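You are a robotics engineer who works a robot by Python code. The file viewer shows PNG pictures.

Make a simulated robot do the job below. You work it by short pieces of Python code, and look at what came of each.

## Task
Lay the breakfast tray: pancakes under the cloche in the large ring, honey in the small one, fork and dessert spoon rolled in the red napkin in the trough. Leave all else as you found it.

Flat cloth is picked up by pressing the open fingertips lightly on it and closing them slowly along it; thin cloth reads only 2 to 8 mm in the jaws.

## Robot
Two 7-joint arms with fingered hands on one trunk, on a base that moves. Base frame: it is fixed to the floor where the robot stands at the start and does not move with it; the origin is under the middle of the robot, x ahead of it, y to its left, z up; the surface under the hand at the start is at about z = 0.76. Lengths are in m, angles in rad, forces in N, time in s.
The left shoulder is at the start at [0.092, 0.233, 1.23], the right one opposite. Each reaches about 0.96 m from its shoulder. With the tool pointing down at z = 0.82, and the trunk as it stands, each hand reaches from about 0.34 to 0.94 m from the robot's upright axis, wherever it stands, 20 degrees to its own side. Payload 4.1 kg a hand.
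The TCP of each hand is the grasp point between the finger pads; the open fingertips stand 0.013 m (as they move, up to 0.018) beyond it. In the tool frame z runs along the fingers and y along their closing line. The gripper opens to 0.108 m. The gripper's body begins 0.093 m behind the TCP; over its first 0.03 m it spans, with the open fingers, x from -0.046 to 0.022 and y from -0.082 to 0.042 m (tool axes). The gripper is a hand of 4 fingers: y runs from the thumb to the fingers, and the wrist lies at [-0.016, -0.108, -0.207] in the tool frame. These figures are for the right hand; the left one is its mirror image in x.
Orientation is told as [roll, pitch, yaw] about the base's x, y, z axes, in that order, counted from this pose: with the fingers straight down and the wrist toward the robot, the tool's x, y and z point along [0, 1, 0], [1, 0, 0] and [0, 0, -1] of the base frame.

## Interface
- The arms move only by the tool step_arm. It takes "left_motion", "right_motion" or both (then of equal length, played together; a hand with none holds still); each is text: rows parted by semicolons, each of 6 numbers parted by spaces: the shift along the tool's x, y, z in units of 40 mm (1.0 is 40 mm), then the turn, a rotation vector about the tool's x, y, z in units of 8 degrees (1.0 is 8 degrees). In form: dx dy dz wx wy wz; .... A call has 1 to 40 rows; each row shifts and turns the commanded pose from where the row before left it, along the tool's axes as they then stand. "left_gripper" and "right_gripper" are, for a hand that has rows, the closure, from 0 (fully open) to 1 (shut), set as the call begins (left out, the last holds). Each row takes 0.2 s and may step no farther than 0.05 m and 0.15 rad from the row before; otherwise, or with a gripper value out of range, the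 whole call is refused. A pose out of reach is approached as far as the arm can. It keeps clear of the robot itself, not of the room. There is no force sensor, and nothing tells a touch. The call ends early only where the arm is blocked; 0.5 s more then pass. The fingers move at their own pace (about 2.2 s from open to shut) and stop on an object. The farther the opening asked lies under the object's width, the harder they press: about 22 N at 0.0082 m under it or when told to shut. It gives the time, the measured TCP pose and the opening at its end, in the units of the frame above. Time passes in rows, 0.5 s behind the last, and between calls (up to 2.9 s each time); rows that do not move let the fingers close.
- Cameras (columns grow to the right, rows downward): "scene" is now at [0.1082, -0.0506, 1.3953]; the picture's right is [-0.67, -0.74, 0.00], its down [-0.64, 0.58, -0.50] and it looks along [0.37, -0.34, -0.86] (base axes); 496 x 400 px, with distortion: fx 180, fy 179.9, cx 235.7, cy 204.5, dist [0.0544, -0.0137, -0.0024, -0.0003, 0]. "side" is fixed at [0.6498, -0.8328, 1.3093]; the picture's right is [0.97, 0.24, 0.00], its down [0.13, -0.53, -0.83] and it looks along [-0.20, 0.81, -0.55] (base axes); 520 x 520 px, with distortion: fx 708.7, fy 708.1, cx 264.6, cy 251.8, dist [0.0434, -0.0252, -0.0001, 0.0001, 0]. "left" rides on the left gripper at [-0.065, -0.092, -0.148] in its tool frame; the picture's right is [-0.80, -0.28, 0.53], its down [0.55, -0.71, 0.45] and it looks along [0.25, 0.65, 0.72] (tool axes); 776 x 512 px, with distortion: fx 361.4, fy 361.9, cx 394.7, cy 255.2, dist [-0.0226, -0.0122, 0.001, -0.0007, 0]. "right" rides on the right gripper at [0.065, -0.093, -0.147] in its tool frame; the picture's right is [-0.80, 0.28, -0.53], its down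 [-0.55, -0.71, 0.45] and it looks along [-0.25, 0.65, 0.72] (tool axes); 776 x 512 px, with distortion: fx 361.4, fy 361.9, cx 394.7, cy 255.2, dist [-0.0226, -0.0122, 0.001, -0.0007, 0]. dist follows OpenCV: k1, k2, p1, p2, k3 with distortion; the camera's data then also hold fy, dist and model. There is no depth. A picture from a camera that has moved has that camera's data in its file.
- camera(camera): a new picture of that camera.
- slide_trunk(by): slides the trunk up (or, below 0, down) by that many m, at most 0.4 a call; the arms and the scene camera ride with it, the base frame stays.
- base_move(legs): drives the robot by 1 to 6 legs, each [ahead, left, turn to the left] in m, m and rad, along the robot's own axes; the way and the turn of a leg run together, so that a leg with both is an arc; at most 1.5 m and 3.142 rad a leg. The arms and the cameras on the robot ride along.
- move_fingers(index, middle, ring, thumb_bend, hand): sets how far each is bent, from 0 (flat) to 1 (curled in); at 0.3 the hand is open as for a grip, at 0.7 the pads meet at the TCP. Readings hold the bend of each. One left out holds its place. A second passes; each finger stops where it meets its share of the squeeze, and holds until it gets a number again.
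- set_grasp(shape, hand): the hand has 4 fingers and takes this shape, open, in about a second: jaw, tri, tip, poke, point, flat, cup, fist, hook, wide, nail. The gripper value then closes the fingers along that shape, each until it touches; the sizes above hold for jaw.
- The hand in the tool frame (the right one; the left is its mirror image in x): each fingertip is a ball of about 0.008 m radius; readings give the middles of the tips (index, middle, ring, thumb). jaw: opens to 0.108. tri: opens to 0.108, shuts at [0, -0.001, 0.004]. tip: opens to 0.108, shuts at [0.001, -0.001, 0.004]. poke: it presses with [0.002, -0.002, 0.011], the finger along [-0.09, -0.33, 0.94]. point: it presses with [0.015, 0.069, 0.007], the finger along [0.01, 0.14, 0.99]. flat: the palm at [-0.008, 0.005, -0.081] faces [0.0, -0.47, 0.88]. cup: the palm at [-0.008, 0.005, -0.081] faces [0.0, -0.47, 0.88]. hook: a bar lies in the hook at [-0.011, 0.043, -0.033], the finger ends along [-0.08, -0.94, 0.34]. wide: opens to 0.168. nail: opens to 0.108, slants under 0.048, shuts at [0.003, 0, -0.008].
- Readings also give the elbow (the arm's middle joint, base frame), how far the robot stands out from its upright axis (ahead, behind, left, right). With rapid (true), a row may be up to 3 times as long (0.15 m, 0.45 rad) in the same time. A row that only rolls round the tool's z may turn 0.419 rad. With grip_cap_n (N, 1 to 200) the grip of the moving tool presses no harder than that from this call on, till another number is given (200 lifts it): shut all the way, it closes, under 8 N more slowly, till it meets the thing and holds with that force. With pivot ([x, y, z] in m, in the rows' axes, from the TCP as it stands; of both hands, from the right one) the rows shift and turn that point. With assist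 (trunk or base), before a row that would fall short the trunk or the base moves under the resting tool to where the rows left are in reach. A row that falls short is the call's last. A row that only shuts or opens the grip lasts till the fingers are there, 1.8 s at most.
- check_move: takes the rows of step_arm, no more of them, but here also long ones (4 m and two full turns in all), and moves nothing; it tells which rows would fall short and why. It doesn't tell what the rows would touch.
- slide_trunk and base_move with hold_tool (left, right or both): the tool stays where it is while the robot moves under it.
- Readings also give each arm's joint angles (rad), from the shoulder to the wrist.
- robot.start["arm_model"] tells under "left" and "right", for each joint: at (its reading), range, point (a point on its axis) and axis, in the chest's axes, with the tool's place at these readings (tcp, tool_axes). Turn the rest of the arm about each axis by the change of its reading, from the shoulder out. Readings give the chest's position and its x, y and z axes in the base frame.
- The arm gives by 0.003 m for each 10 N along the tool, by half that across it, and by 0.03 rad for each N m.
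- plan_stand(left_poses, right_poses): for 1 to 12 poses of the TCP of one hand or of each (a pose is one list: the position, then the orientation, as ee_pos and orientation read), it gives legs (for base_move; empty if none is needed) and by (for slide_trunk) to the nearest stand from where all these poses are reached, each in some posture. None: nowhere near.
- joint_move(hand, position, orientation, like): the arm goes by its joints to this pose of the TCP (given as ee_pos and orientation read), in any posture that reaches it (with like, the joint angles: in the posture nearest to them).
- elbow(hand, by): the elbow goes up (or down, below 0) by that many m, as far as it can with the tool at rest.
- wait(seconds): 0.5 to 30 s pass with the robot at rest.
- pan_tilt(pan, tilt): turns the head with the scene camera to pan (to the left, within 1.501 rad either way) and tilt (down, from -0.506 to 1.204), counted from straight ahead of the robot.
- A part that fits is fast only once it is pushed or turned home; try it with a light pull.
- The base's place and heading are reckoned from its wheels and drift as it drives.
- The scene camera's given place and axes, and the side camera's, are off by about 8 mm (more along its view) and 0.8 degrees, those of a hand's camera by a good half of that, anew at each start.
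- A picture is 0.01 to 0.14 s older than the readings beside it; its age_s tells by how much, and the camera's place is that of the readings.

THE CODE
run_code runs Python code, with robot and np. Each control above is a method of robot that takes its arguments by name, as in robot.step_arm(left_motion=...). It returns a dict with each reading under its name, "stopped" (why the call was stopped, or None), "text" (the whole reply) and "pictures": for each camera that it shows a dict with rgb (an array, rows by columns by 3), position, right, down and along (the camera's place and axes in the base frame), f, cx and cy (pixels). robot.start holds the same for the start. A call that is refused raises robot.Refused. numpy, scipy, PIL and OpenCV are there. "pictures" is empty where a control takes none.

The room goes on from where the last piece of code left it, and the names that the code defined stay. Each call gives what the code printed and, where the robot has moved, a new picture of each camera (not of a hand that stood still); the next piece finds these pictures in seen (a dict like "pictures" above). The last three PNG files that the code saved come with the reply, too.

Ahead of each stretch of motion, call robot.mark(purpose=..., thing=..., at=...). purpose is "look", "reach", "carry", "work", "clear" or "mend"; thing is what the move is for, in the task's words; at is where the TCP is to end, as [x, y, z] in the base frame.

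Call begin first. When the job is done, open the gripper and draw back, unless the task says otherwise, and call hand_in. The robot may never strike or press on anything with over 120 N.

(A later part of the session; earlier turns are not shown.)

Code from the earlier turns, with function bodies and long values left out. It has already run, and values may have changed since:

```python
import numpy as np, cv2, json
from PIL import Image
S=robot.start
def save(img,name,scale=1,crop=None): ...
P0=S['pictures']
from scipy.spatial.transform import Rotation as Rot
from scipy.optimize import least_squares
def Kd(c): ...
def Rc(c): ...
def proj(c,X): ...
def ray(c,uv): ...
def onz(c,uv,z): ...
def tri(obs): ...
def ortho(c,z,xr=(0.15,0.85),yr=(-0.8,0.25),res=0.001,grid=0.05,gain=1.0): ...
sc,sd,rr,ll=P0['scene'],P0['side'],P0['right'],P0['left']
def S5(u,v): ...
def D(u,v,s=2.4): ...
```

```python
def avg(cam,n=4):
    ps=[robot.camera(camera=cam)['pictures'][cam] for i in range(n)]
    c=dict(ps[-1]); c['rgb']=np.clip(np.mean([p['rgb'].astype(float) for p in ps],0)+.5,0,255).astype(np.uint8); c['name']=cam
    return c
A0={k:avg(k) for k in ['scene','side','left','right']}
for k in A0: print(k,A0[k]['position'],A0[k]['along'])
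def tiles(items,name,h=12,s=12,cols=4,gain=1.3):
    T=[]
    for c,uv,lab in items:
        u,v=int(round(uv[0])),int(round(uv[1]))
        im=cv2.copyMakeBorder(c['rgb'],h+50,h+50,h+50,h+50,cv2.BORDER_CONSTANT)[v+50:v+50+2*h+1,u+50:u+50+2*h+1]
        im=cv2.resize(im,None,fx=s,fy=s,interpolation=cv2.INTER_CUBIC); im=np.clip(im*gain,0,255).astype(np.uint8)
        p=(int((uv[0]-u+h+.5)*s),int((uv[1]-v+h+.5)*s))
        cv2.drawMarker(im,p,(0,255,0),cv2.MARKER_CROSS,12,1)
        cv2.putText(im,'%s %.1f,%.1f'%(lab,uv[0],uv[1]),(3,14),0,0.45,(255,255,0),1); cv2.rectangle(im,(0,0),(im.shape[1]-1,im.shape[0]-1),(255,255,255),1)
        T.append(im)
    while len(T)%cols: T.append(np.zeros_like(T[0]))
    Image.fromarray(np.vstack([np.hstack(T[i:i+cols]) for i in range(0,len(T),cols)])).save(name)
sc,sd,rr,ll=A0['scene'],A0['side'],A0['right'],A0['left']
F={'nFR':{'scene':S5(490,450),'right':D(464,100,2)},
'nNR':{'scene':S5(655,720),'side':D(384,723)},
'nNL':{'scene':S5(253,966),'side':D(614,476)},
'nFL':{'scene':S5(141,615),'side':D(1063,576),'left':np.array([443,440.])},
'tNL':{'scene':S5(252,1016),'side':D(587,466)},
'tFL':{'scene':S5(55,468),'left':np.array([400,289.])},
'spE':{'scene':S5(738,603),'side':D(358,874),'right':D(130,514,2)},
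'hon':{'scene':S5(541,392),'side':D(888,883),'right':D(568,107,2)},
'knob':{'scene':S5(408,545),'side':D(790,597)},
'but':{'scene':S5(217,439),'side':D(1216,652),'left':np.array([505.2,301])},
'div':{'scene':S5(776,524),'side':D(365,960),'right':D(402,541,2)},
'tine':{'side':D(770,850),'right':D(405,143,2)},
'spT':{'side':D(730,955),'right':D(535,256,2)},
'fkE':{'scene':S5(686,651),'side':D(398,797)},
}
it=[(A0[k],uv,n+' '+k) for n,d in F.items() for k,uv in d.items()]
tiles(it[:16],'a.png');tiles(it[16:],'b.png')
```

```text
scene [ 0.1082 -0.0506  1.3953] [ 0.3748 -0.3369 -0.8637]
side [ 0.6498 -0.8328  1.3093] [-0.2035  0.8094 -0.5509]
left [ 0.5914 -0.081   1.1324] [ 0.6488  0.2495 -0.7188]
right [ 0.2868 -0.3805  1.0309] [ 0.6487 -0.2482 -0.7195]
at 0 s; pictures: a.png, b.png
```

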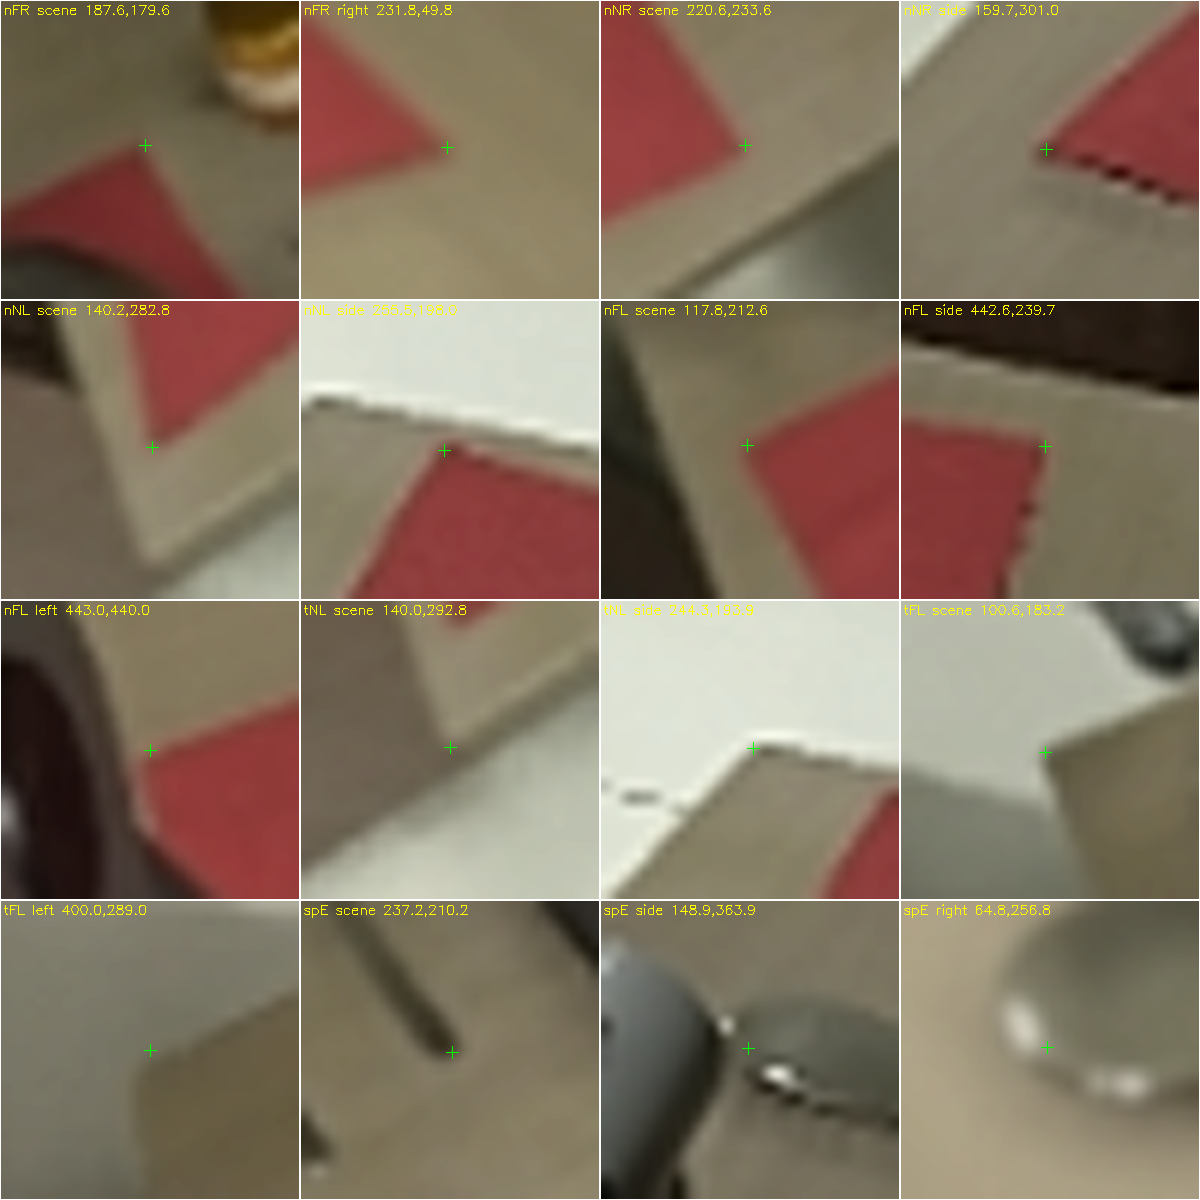

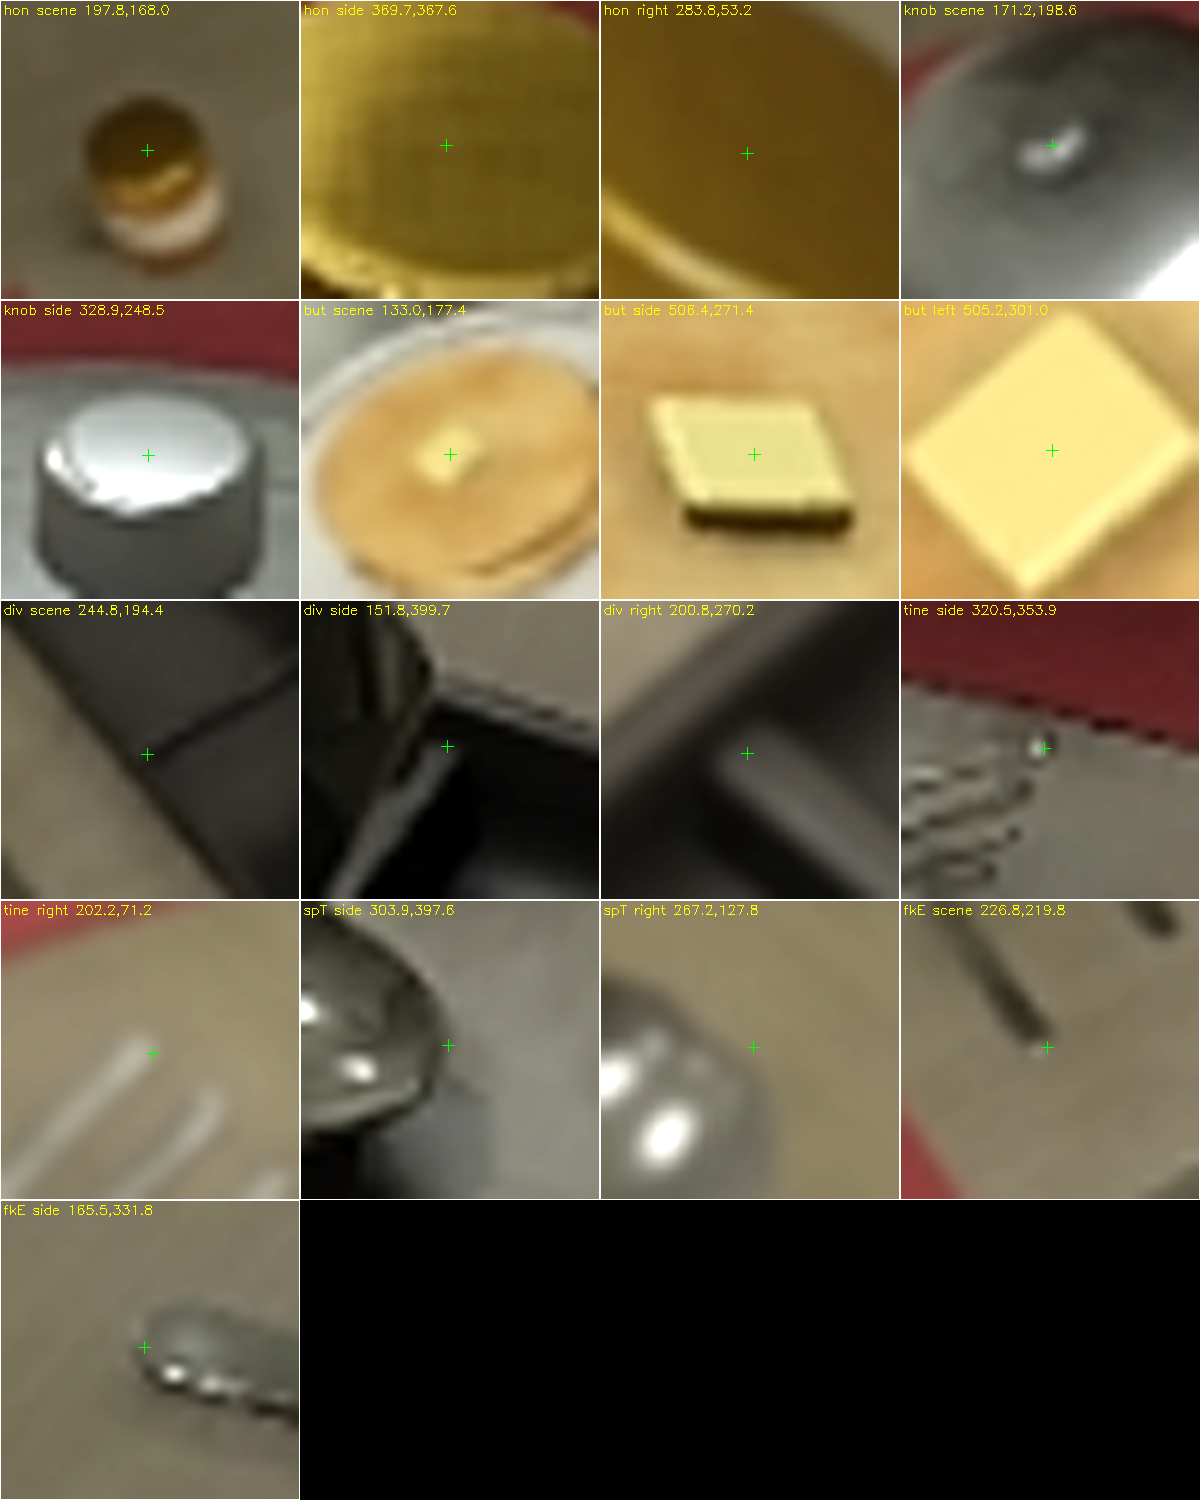

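```python
R0=np.array([[0,1,0],[1,0,0],[0,0,-1.]]).T
def Rrpy(o): return Rot.from_euler('xyz',o).as_matrix()@R0
def rpy(R): return Rot.from_matrix(R@R0.T).as_euler('xyz')
def pose(r,h): return np.array(r[h+'_ee_pos'],float),Rrpy(r[h+'_orientation'])
def tips(r,h):
    p,R=pose(r,h); return p+np.array(r[h+'_fingertips'])@R.T
st0=robot.camera(camera='side')
print(st0.keys())
def tipsview(c,r,h,crop,s,name=None,gain=1.6,idx=range(4)):
    im=cv2.resize(c['rgb'][crop[1]:crop[3],crop[0]:crop[2]],None,fx=s,fy=s,interpolation=cv2.INTER_CUBIC); im=np.clip(im*gain,0,255).astype(np.uint8)
    for i in idx:
        X=tips(r,h)[i]; d=X-c['position']; n=np.linalg.norm(d); d/=n
        a=np.cross(d,[0,0,1]);a/=np.linalg.norm(a);b=np.cross(d,a); t=np.linspace(0,2*np.pi,40)
        uv=proj(c,X+0.008*(np.outer(np.cos(t),a)+np.outer(np.sin(t),b)))
        cv2.polylines(im,[np.int32((uv-crop[:2]+.5)*s)],True,(0,255,0),1)
        print(h,i,proj(c,X)[0])
    if name: Image.fromarray(im).save(name)
    return im
def hcat(ims):
    H=max(i.shape[0] for i in ims); return np.hstack([cv2.copyMakeBorder(i,0,H-i.shape[0],0,4,cv2.BORDER_CONSTANT) for i in ims])
def vcat(ims):
    W=max(i.shape[1] for i in ims); return np.vstack([cv2.copyMakeBorder(i,0,4,0,W-i.shape[1],cv2.BORDER_CONSTANT) for i in ims])
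Image.fromarray(hcat([tipsview(sd,S,'right',(95,375,165,450),8,gain=2.5),tipsview(sd,S,'left',(390,80,450,140),8)])).save('a.png')
Image.fromarray(vcat([hcat([tipsview(rr,S,'right',(380,200,490,300),6,gain=2),tipsview(rr,S,'right',(320,440,400,512),6,gain=2)]),hcat([tipsview(ll,S,'left',(310,200,420,300),6,gain=2),tipsview(ll,S,'left',(400,440,480,512),6,gain=2)])])).save('b.png')
Image.fromarray(hcat([tipsview(sc,S,'right',(245,135,295,185),12,gain=2.5),tipsview(sc,S,'left',(85,140,135,190),12)])).save('c.png')
```

```text
dict_keys(['stopped', 'text', 'taken', 'pictures'])
right 0 [138.4317 393.2886]
right 1 [130.7477 407.7248]
right 2 [121.2973 421.7497]
right 3 [ -2.3278 378.9132]
left 0 [518.9681 123.6931]
left 1 [518.7337 118.1132]
left 2 [518.3989 110.169 ]
left 3 [411.7844 107.9498]
right 0 [409.2716 239.4585]
right 1 [432.0024 253.9354]
right 2 [457.9762 267.5844]
right 3 [361.5767 462.2691]
right 0 [409.2716 239.4585]
right 1 [432.0024 253.9354]
right 2 [457.9762 267.5844]
right 3 [361.5767 462.2691]
left 0 [378.7115 237.8986]
left 1 [355.4363 254.9659]
left 2 [331.468  268.6074]
left 3 [423.0253 460.0274]
left 0 [378.7115 237.8986]
left 1 [355.4363 254.9659]
left 2 [331.468  268.6074]
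left 3 [423.0253 460.0274]
right 0 [252.7    158.7327]
right 1 [255.8104 156.2952]
right 2 [259.2392 153.2685]
right 3 [279.2655 174.896 ]
left 0 [ 94.2366 145.052 ]
left 1 [ 88.0078 147.9574]
left 2 [ 81.3224 149.9416]
left 3 [105.472  169.7418]
at 0 s; pictures: a.png, b.png, c.png
```

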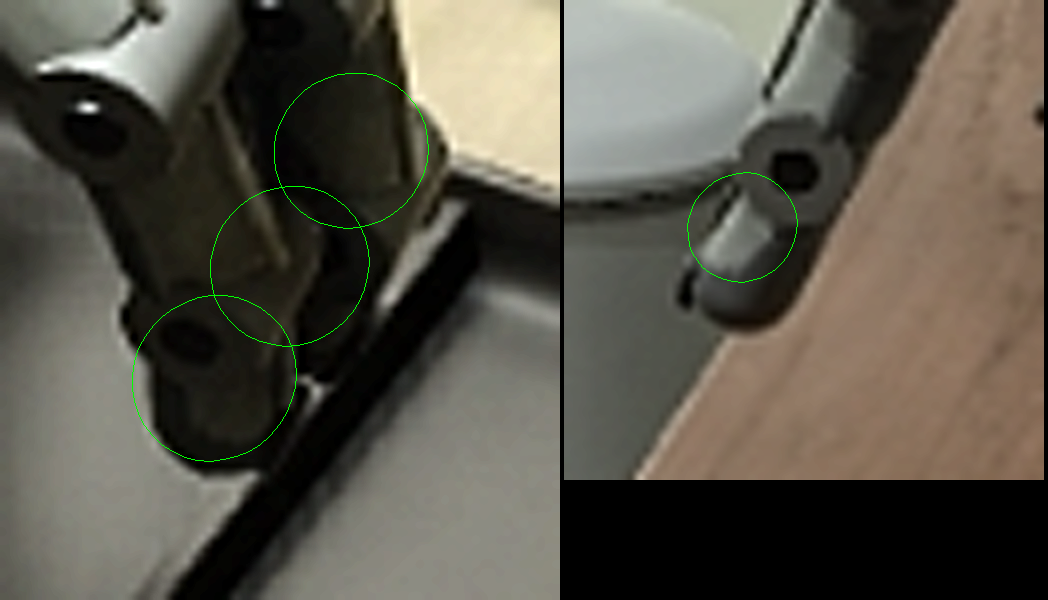

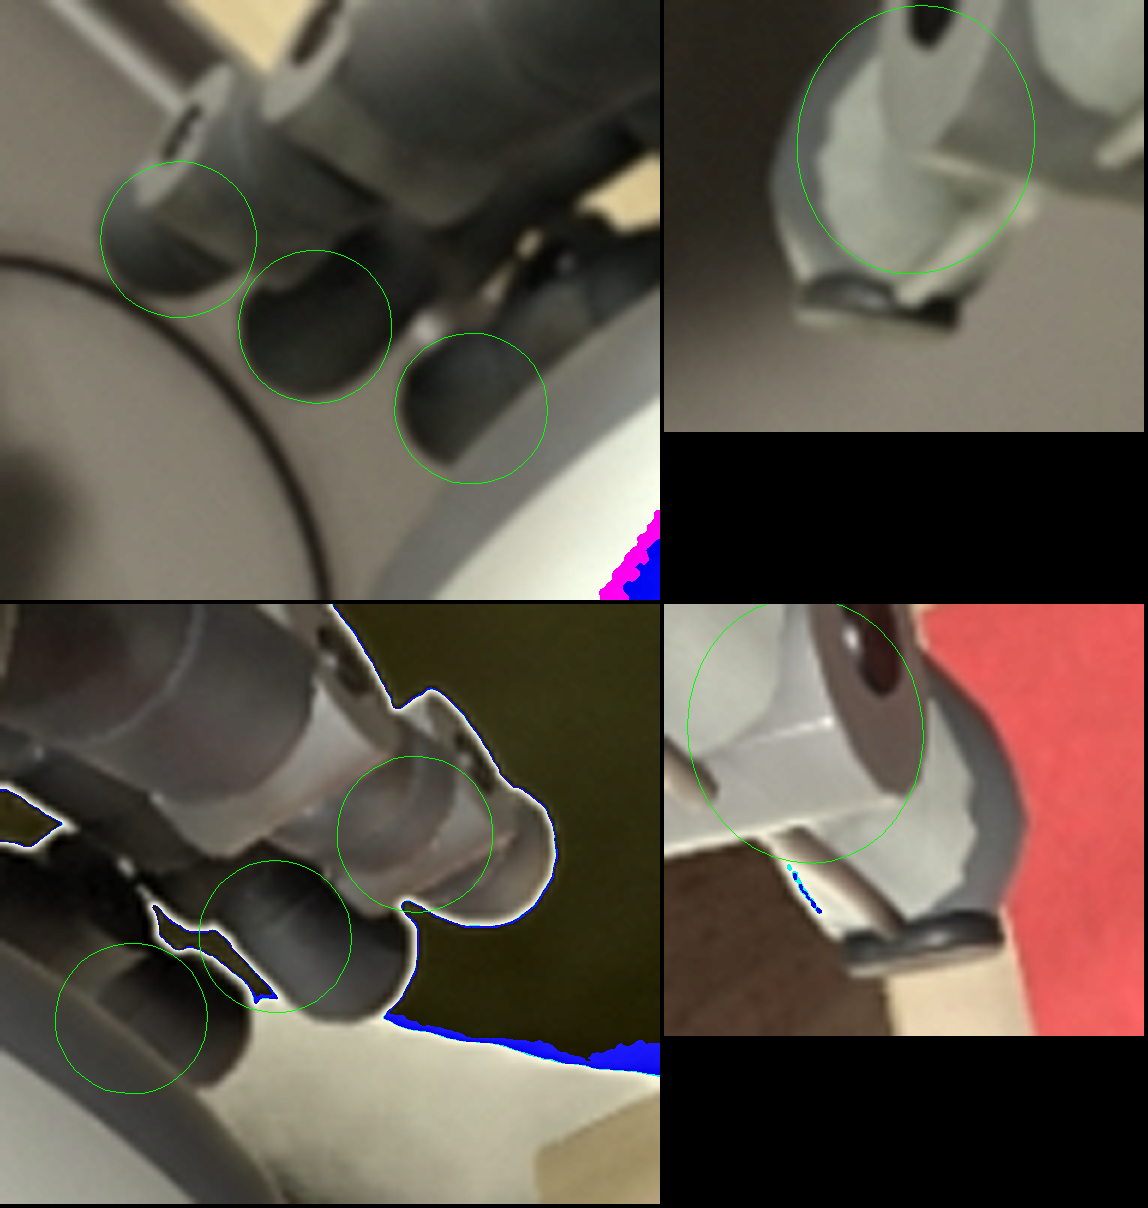

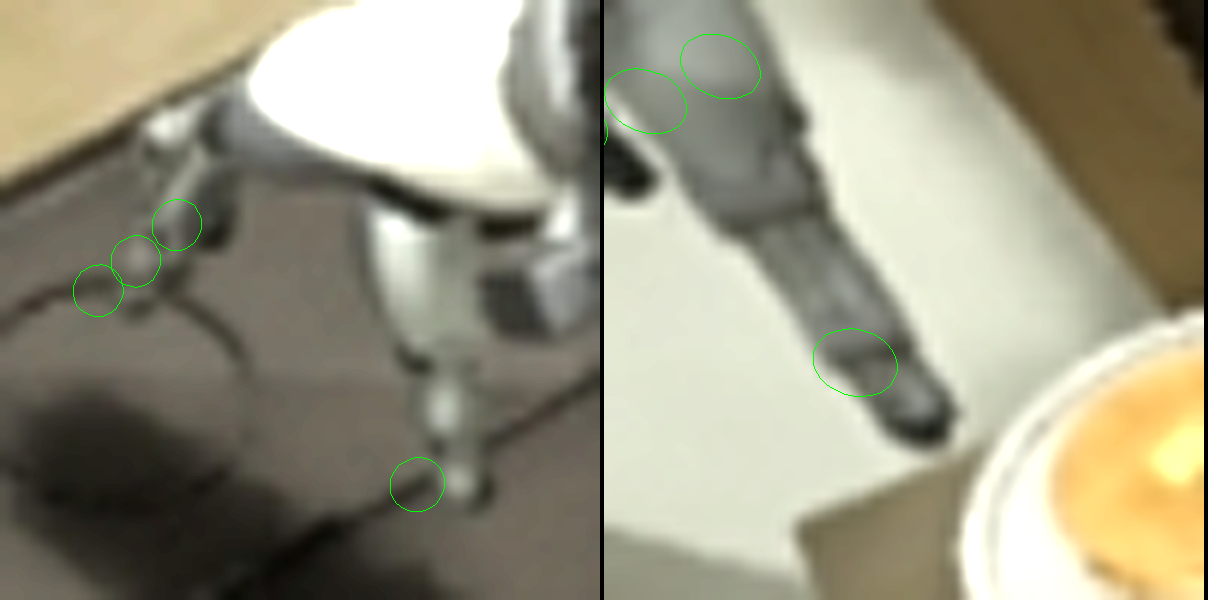

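```python
def corr(c,d):
    R=Rc(c); R2=Rot.from_rotvec(d[3:6]).as_matrix()@R
    o=dict(c); o['position']=np.array(c['position'])+R.T@d[:3]; o['right'],o['down'],o['along']=R2; return o
F={'nFR':{'scene':(187.4,179.3),'right':(232.8,50.2)},
'nNR':{'scene':(221.0,234.0),'side':(158.4,301.5)},
'nNL':{'scene':(140.2,283.6),'side':(255.6,196.9)},
'nFL':{'scene':(117.3,212.6),'side':(443,238.9),'left':(441.7,440.7)},
'tNL':{'scene':(139.8,292.6),'side':(244.3,193.3)},
'tFL':{'scene':(100.1,183.6),'left':(398.0,290.3)},
'spE':{'scene':(236.9,210.3),'side':(147.6,363.3),'right':(64.3,257.0)},
'hon':{'scene':(197.6,167.9),'side':(370.3,367.5),'right':(284.0,53.2)},
'knob':{'scene':(170.9,198.0),'side':(329.2,247.9)},
'but':{'scene':(132.9,177.2),'side':(506.1,271.1),'left':(505.0,300.6)},
'div':{'side':(152.2,399.9),'right':(200.0,269.5)},
'tine':{'side':(320.3,353.6),'right':(201.3,70.5)},
'fkE':{'scene':(226.6,219.6),'side':(164.8,331.5)},
}
VIEW={'scene':A0['scene'],'side':A0['side'],'left':A0['left'],'right':A0['right']}
NOM=np.array([[0.0085,0.0613,0.004],[-0.01,0.062,0.004],[-0.028,0.062,0.0005],[-0.0067,-0.061,0.0023]])
def ntips(r,h):
    p,R=pose(r,h); return p+(NOM*([-1,1,1] if h=='left' else 1))@R.T
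tl,tr=ntips(S,'left'),ntips(S,'right')
KN=[('side',tr[2],(122.4,423.4),2.),('side',tl[3],(412.4,114),1.5),('right',tr[0],(409,237.5),2.5),('right',tr[1],(432,253.6),2),('right',tr[2],(458.5,266.5),2.5),('right',tr[3],(357,468),5),
('left',tl[0],(389.5,240.5),3),('left',tl[1],(366,257),3),('left',tl[2],(339,268),3.5),('left',tl[3],(440,478),6),('scene',tr[3],(283,175),1),('scene',tr[0],(255.5,158.8),1),('scene',tl[3],(110.7,174.2),1.2)]
ZC={'nFR':0.002,'nNR':0.002,'nNL':0.002,'nFL':0.002,'tNL':0,'tFL':0,'spE':0.002,'fkE':0.002}
cams=['scene','side','left','right']
def BA(verbose=True):
    names=[n for n in F if len(F[n])>1]; vs=list(VIEW)
    X0=[tri([(VIEW[k],np.array(uv)) for k,uv in F[n].items()])[0] for n in names]
    x0=np.r_[np.zeros(24),0.76,np.zeros(6*len(vs)),np.ravel(X0)]
    def unp(x):
        C={k:x[6*i:6*i+6] for i,k in enumerate(cams)}; zt=x[24]; E={k:x[25+6*i:31+6*i] for i,k in enumerate(vs)}
        X=dict(zip(names,x[25+6*len(vs):].reshape(-1,3)))
        V={k:corr(VIEW[k],C[VIEW[k]['name']]+E[k]) for k in vs}
        return C,zt,E,X,V
    def res(x):
        C,zt,E,X,V=unp(x); r=[]
        for k in cams:
            s=1 if k in('scene','side') else .6
            r+=list(C[k][:3]/(np.array([.005,.005,.009])*s))+list(C[k][3:]/(.009*s))
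        for k in vs:
            s=0.01 if VIEW[k]['name']=='side' else 1
            r+=list(E[k][:3]/(.0007*s))+list(E[k][3:]/(.002*s))
        r.append((zt-.76)/.006)
        for n in names:
            for k,uv in F[n].items(): r+=list((proj(V[k],X[n])[0]-uv)/(0.4 if VIEW[k]['name']=='scene' else 0.7))
            if n in ZC: r.append((X[n][2]-zt-ZC[n])/(.0015 if ZC[n] else .0005))
        for k,Xk,uv,s in KN: r+=list((proj(V[k],Xk)[0]-uv)/s)
        return np.array(r)
    o=least_squares(res,x0,x_scale=0.005,loss='soft_l1',f_scale=2); C,zt,E,X,V=unp(o.x)
    if verbose:
        cov=np.linalg.pinv(o.jac.T@o.jac); sg=np.sqrt(np.diag(cov))
        print('cost',o.cost,len(o.fun),'table',zt,sg[24])
        for k in cams: print(k,C[k])
        for i,n in enumerate(names): print(n,X[n],sg[25+6*len(vs)+3*i:][:3],{k:np.round(proj(V[k],X[n])[0]-uv,1).tolist() for k,uv in F[n].items()})
        for k,Xk,uv,s in KN: print(k,np.round(proj(V[k],Xk)[0]-uv,1),end='; ')
    return C,zt,X,V
CC,ZT,XL,V=BA()
Image.fromarray(np.maximum(ortho(V['right'],ZT,xr=(.2,.9)),ortho(V['left'],ZT,xr=(.2,.9)))).save('b.png')
Image.fromarray(ortho(V['side'],ZT,xr=(.2,.9),gain=1.4)).save('c.png')
Image.fromarray(ortho(V['scene'],ZT,xr=(.2,.9),gain=1.4)).save('a.png')
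```

```text
cost 14.093667497747221 143 table 0.7589952783881316 0.0019141863409402634
scene [-0.0078 -0.0036 -0.003   0.0015  0.0089 -0.0192]
side [-0.0009  0.002  -0.003  -0.009   0.0004  0.001 ]
left [-0.0054 -0.0015  0.0054  0.0015  0.0031  0.003 ]
right [ 0.0002  0.001   0.0048 -0.0019 -0.0008  0.0039]
nFR [ 0.6385 -0.219   0.7612] [0.0025 0.0015 0.0021] {'scene': [-0.0, 0.1], 'right': [0.1, 0.0]}
nNR [ 0.3393 -0.1621  0.7608] [0.0015 0.0018 0.002 ] {'scene': [-0.0, -0.0], 'side': [-0.1, -0.0]}
nNL [0.3887 0.1386 0.7612] [0.0017 0.0024 0.0023] {'scene': [-0.2, -0.1], 'side': [-0.2, 0.2]}
nFL [0.6874 0.0805 0.762 ] [0.0017 0.002  0.0021] {'scene': [-0.1, 0.3], 'side': [0.3, 0.2], 'left': [0.2, 0.0]}
tNL [0.3661 0.1521 0.7589] [0.0018 0.0024 0.002 ] {'scene': [-0.0, -0.1], 'side': [-0.1, -0.3]}
tFL [0.8789 0.07   0.759 ] [0.0027 0.0022 0.002 ] {'scene': [0.1, -0.3], 'left': [-0.1, 0.2]}
spE [ 0.3712 -0.2745  0.7611] [0.0011 0.0013 0.0019] {'scene': [0.3, 0.1], 'side': [0.8, -0.6], 'right': [0.1, 0.4]}
hon [ 0.621  -0.2745  0.8088] [0.0013 0.0012 0.0016] {'scene': [-0.0, -0.1], 'side': [-0.2, 0.3], 'right': [-0.1, -0.3]}
knob [ 0.5468 -0.1034  0.8383] [0.0013 0.0019 0.0018] {'scene': [-0.3, -0.2], 'side': [-0.3, 0.2]}
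but [ 0.7635 -0.0488  0.8046] [0.0016 0.0016 0.0019] {'scene': [0.3, 0.3], 'side': [0.1, -0.2], 'left': [-0.1, -0.1]}
div [ 0.404  -0.3427  0.7755] [0.0011 0.0011 0.0018] {'side': [-0.4, 0.3], 'right': [-0.1, -0.3]}
tine [ 0.5623 -0.2324  0.7801] [0.0012 0.0014 0.0018] {'side': [0.1, -0.1], 'right': [0.0, 0.1]}
fkE [ 0.3692 -0.2169  0.7609] [0.0014 0.0017 0.002 ] {'scene': [0.1, 0.0], 'side': [0.1, -0.1]}
side [0.3 0.8]; side [-0.3 -0.4]; right [-0.8 -0.1]; right [0.1 0. ]; right [-0.6  0.6]; right [ 2.4 -0.5]; left [-0.9 -0. ]; left [-1.5 -0.6]; left [-0.3  1.7]; left [-1.6 -6.3]; scene [-0.5 -0.4]; scene [-0.1  0.4]; scene [ 0.3 -0.4];
at 0 s; pictures: b.png, c.png, a.png
```

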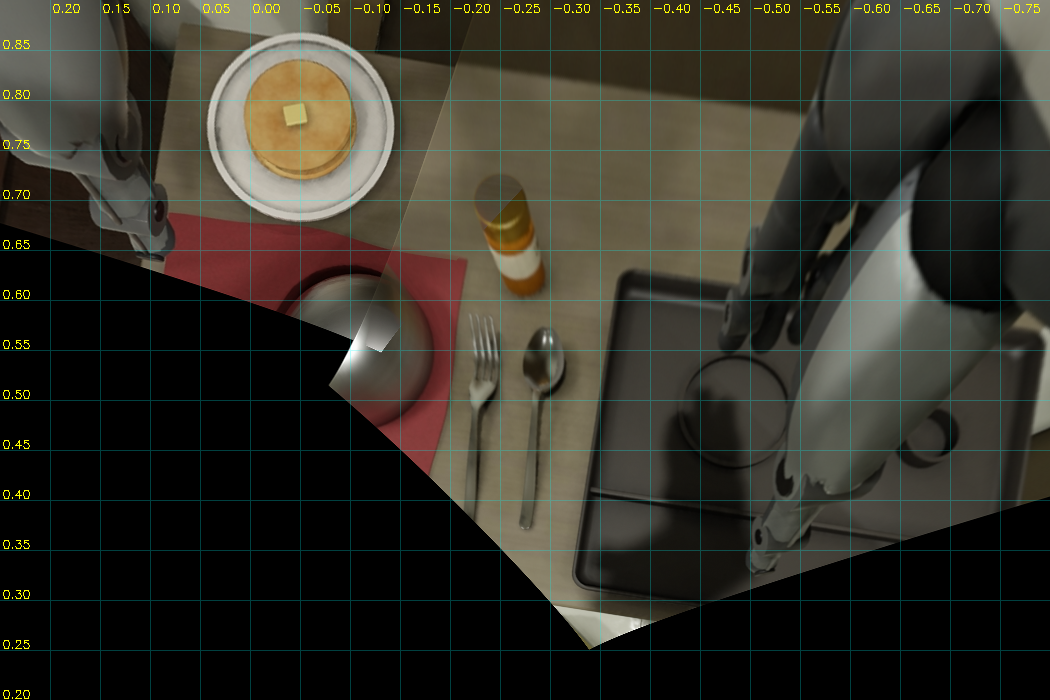

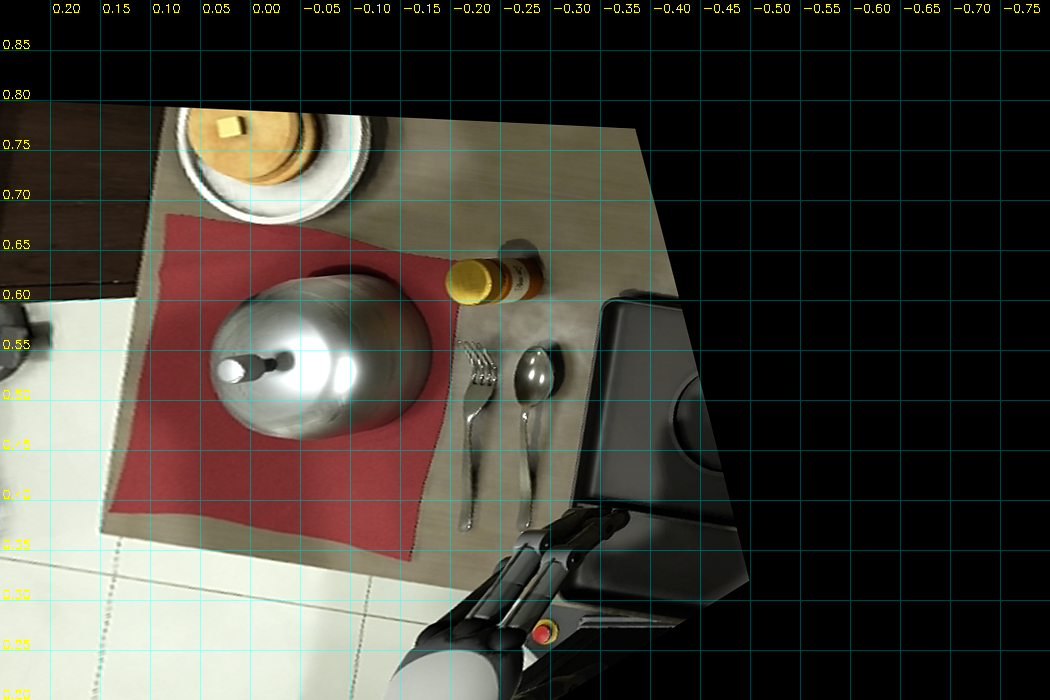

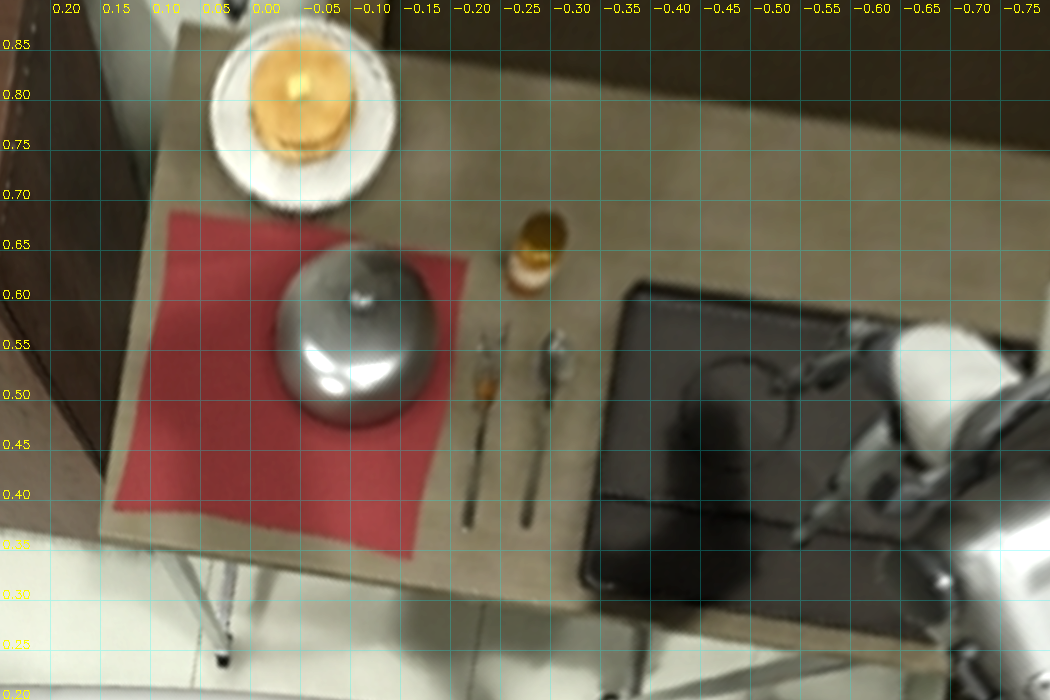

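```python
def fitcirc(obs,x0,fix=None):
    # obs: list of (cam, uv array); circle (x,y,z,r) horizontal
    def res(x):
        r=[]
        for c,uv in obs:
            X=onz(c,np.array(uv,float),x[2]); r+=list(np.hypot(X[:,0]-x[0],X[:,1]-x[1])-x[3])
        if fix: r+=[(x[i]-v)*100 for i,v in fix.items()]
        return np.array(r)*1000
    o=least_squares(res,x0); return o.x,np.round(np.sqrt(np.mean(o.fun**2)),2)
def Z(pts,s,o): return (np.array(pts,float)+.5)/s-.5+o
def circ(x,y,z,r,n=90):
    t=np.linspace(0,2*np.pi,n); return np.c_[x+r*np.cos(t),y+r*np.sin(t),np.full(n,z)]
def over(c,curves,crop,s,gain=1.3,cols=None):
    im=cv2.resize(c['rgb'][crop[1]:crop[3],crop[0]:crop[2]],None,fx=s,fy=s,interpolation=cv2.INTER_CUBIC); im=np.clip(im*float(gain),0,255).astype(np.uint8)
    cl=[(0,255,0),(0,200,255),(255,0,255),(255,255,0),(255,128,0)]
    for i,X in enumerate(curves):
        uv=proj(c,X)
        for p in (uv-crop[:2]+.5)*s-.5: cv2.circle(im,(int(round(p[0])),int(round(p[1]))),1,cl[i%5],-1)
    return im
def out(im,n='a.png'): Image.fromarray(im).save(n)
L=Z([(540,83),(85,520),(560,928),(975,480),(190,243),(800,160),(200,800),(330,138),(910,280),(370,900)],5,(420,215))
Sd=Z([(700,150),(170,460),(400,215),(1040,197),(230,330),(300,690),(500,825),(800,935),(1040,972)],10,(415,235))
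pl,e=fitcirc([(V['left'],L),(V['side'],Sd)],[.76,-.05,.78,.088]);print('plate outer top',pl,e)
Li=Z([(540,115),(118,520),(520,884),(930,480),(250,810),(800,200),(250,225),(800,770)],5,(420,215))
Si=Z([(700,185),(222,450),(400,252),(280,340)],10,(415,235))
print('inner',fitcirc([(V['left'],Li),(V['side'],Si)],pl))
Sb=Z([(1000,1015),(700,958),(430,840),(220,650)],10,(415,235))
print('bottom edge',fitcirc([(V['side'],Sb)],pl,{0:pl[0],1:pl[1],3:pl[3]}))
Rr=Z([(750,485),(672,560),(790,708),(870,590),(700,650),(830,520),(700,503)],2,(0,0))
Sr=Z([(440,1157),(300,1235),(575,1235),(360,1178),(520,1178)],2.4,(0,0))
lr,e=fitcirc([(V['right'],Rr),(V['side'],Sr)],[.48,-.48,.77,.055]);print('ring',lr,e)
out(over(V['side'],[circ(*pl),circ(pl[0],pl[1],pl[2]-.007,pl[3]),circ(pl[0],pl[1],ZT,pl[3]),circ(pl[0],pl[1],ZT,.05)],(415,235,520,360),8,1.6))
out(over(V['right'],[circ(*lr)],(320,220,600,460),5,2.2),'b.png')
out(over(V['side'],[circ(*lr)],(0,370,350,520),4,2.5),'c.png')
```

```text
plate outer top [ 0.7643 -0.0514  0.7807  0.0881] 0.89
inner (array([ 0.7639, -0.0515,  0.7793,  0.0816]), np.float64(0.82))
bottom edge (array([ 0.7643, -0.0514,  0.7739,  0.0881]), np.float64(0.15))
ring [ 0.4823 -0.4816  0.7672  0.0551] 1.29
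at 0 s; pictures: a.png, b.png, c.png
```

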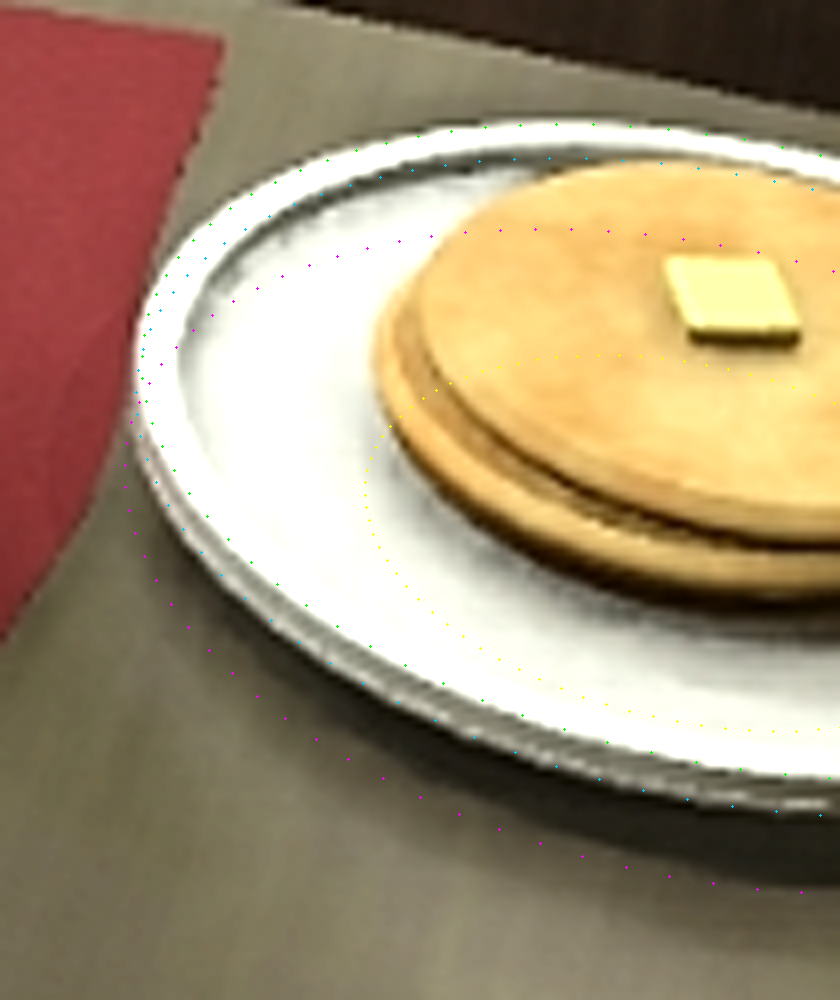

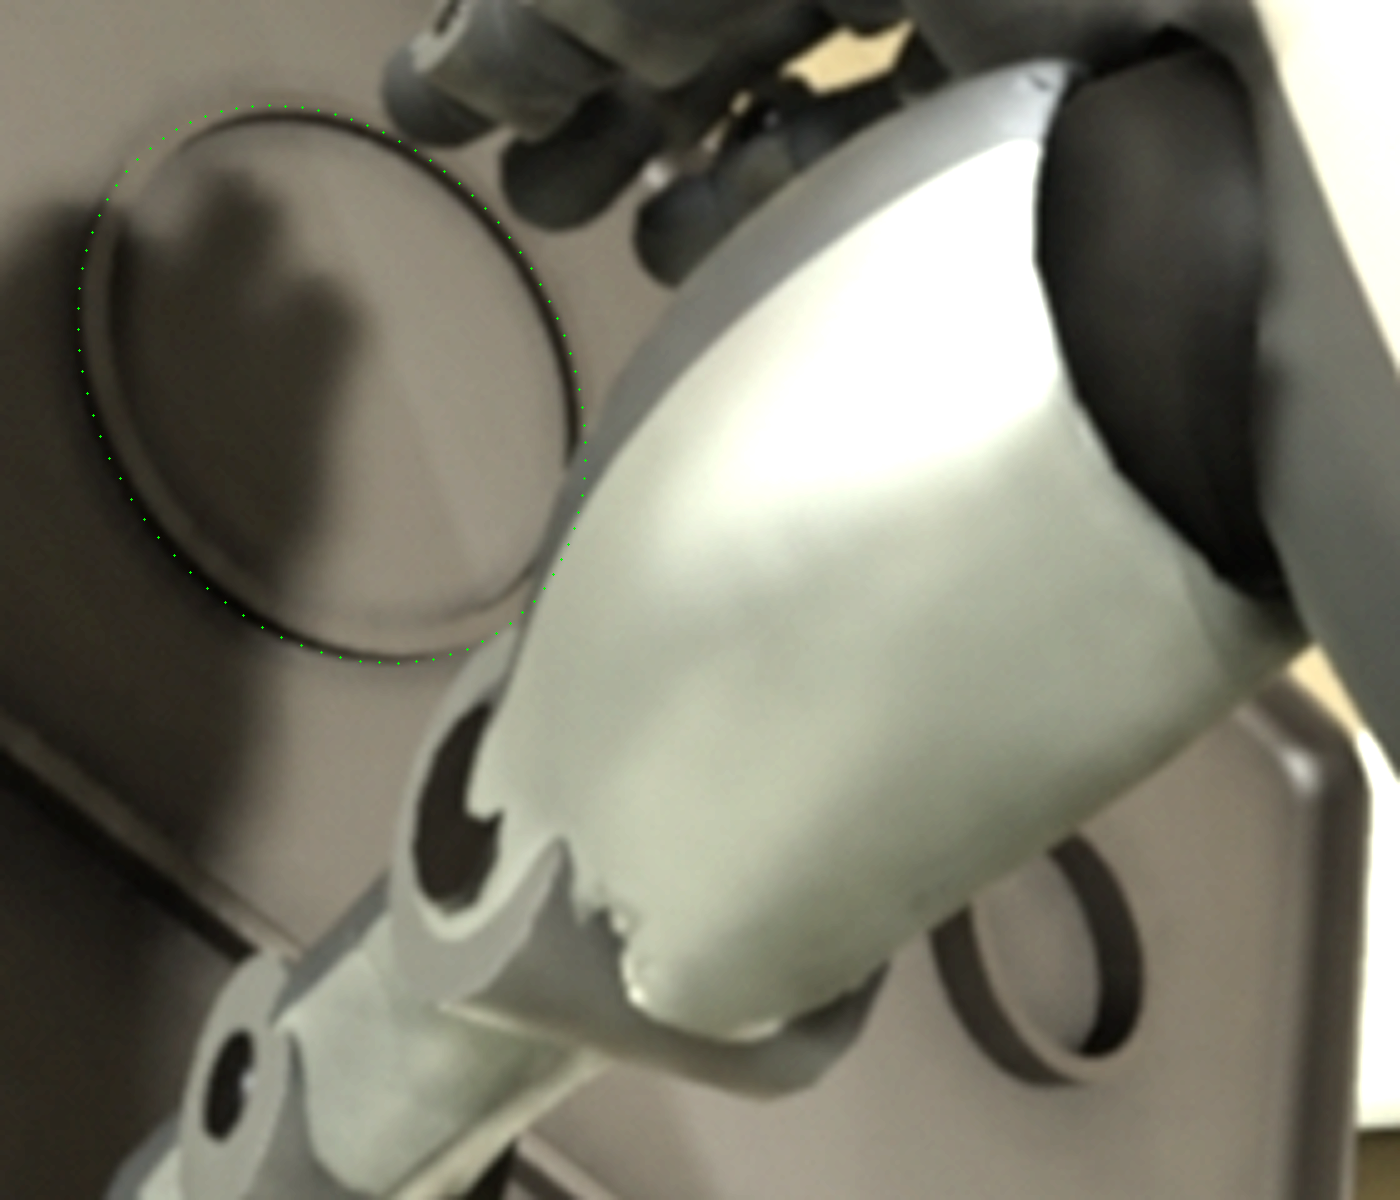

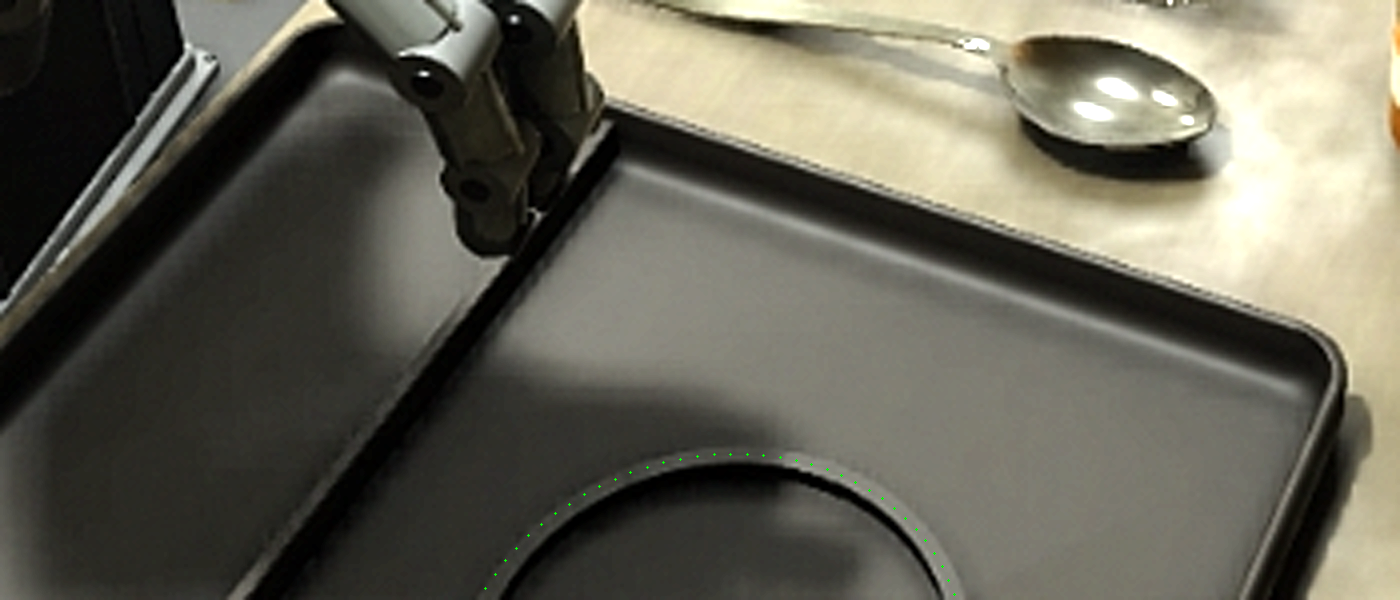

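```python
AM=S['arm_model']
def fk(h,q,full=False):
    m=AM[h]; R=np.eye(3); t=np.zeros(3); pts=[];axs=[]
    for i in range(7):
        a=np.array(m['axis'][i]);a=a/np.linalg.norm(a); p=np.array(m['point'][i])
        pts.append(R@p+t); axs.append(R@a)
        Ri=Rot.from_rotvec(a*(q[i]-m['at'][i])).as_matrix()
        t=R@(p-Ri@p)+t; R=R@Ri
    T=np.array(m['tool_axes']).T; U,_,Vv=np.linalg.svd(T); T=U@Vv
    P=R@np.array(m['tcp'])+t
    return (P,R@T,np.array(pts),np.array(axs)) if full else (P,R@T)
CH0=np.array(S['chest position'])
def ik(h,p,R,q0,base=(0,0,0),dz=0,w=0.003):
    Rb=Rot.from_euler('z',base[2]).as_matrix(); pc=Rb.T@(np.array(p)-[base[0],base[1],0])-CH0-[0,0,dz]; Rt=Rb.T@R
    rg=np.array(AM[h]['range']); q0=np.clip(q0,rg[:,0]+.031,rg[:,1]-.031)
    def res(q):
        P,Rq=fk(h,q); return np.r_[(P-pc),0.2*Rot.from_matrix(Rq@Rt.T).as_rotvec(),w*(q-q0)*0.3]
    o=least_squares(res,q0,bounds=(rg[:,0]+.03,rg[:,1]-.03),max_nfev=60)
    P,Rq,pts,_=fk(h,o.x,True)
    W=lambda v:Rb@(v+CH0+[0,0,dz])+[base[0],base[1],0]
    return o.x,np.linalg.norm(o.fun[:6]),W(pts[3]),W(pts[5])
for z in (0.1,0.2,0.3,0.4): print('estop',z,onz(V['side'],[(58,360),(45,352),(90,345)],z).round(3).tolist())
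print('cab corner',tri([(V['side'],np.array([387,160.])),(V['scene'],np.array([73,260.]))]))
for z in (0.75,0.8,0.85): print('cab',z,onz(V['side'],[(387,160),(519,181)],z).round(3).tolist(),onz(V['left'],[(305,420),(305,510)],z).round(3).tolist())
out(over(V['scene'],[],(0,0,496,400),3,1.8))
out(over(V['left'],[],(0,0,776,512),2,1.8),'b.png')
```

```text
estop 0.1 [[-0.19, 0.358, 0.1], [-0.237, 0.377, 0.1], [-0.138, 0.43, 0.1]]
estop 0.2 [[-0.121, 0.259, 0.2], [-0.164, 0.277, 0.2], [-0.073, 0.326, 0.2]]
estop 0.3 [[-0.051, 0.16, 0.3], [-0.09, 0.177, 0.3], [-0.008, 0.221, 0.3]]
estop 0.4 [[0.018, 0.061, 0.4], [-0.017, 0.076, 0.4], [0.058, 0.116, 0.4]]
cab corner (array([0.5847, 0.2494, 0.7985]), [array([-0.1,  0.1]), array([-0.1, -0. ])])
cab 0.75 [[0.579, 0.353, 0.75], [0.805, 0.324, 0.75]] [[0.789, 0.265, 0.75], [0.688, 0.282, 0.75]]
cab 0.8 [[0.585, 0.247, 0.8], [0.791, 0.22, 0.8]] [[0.764, 0.22, 0.8], [0.676, 0.235, 0.8]]
cab 0.85 [[0.591, 0.14, 0.85], [0.777, 0.116, 0.85]] [[0.739, 0.175, 0.85], [0.664, 0.188, 0.85]]
at 0 s; pictures: a.png, b.png
```

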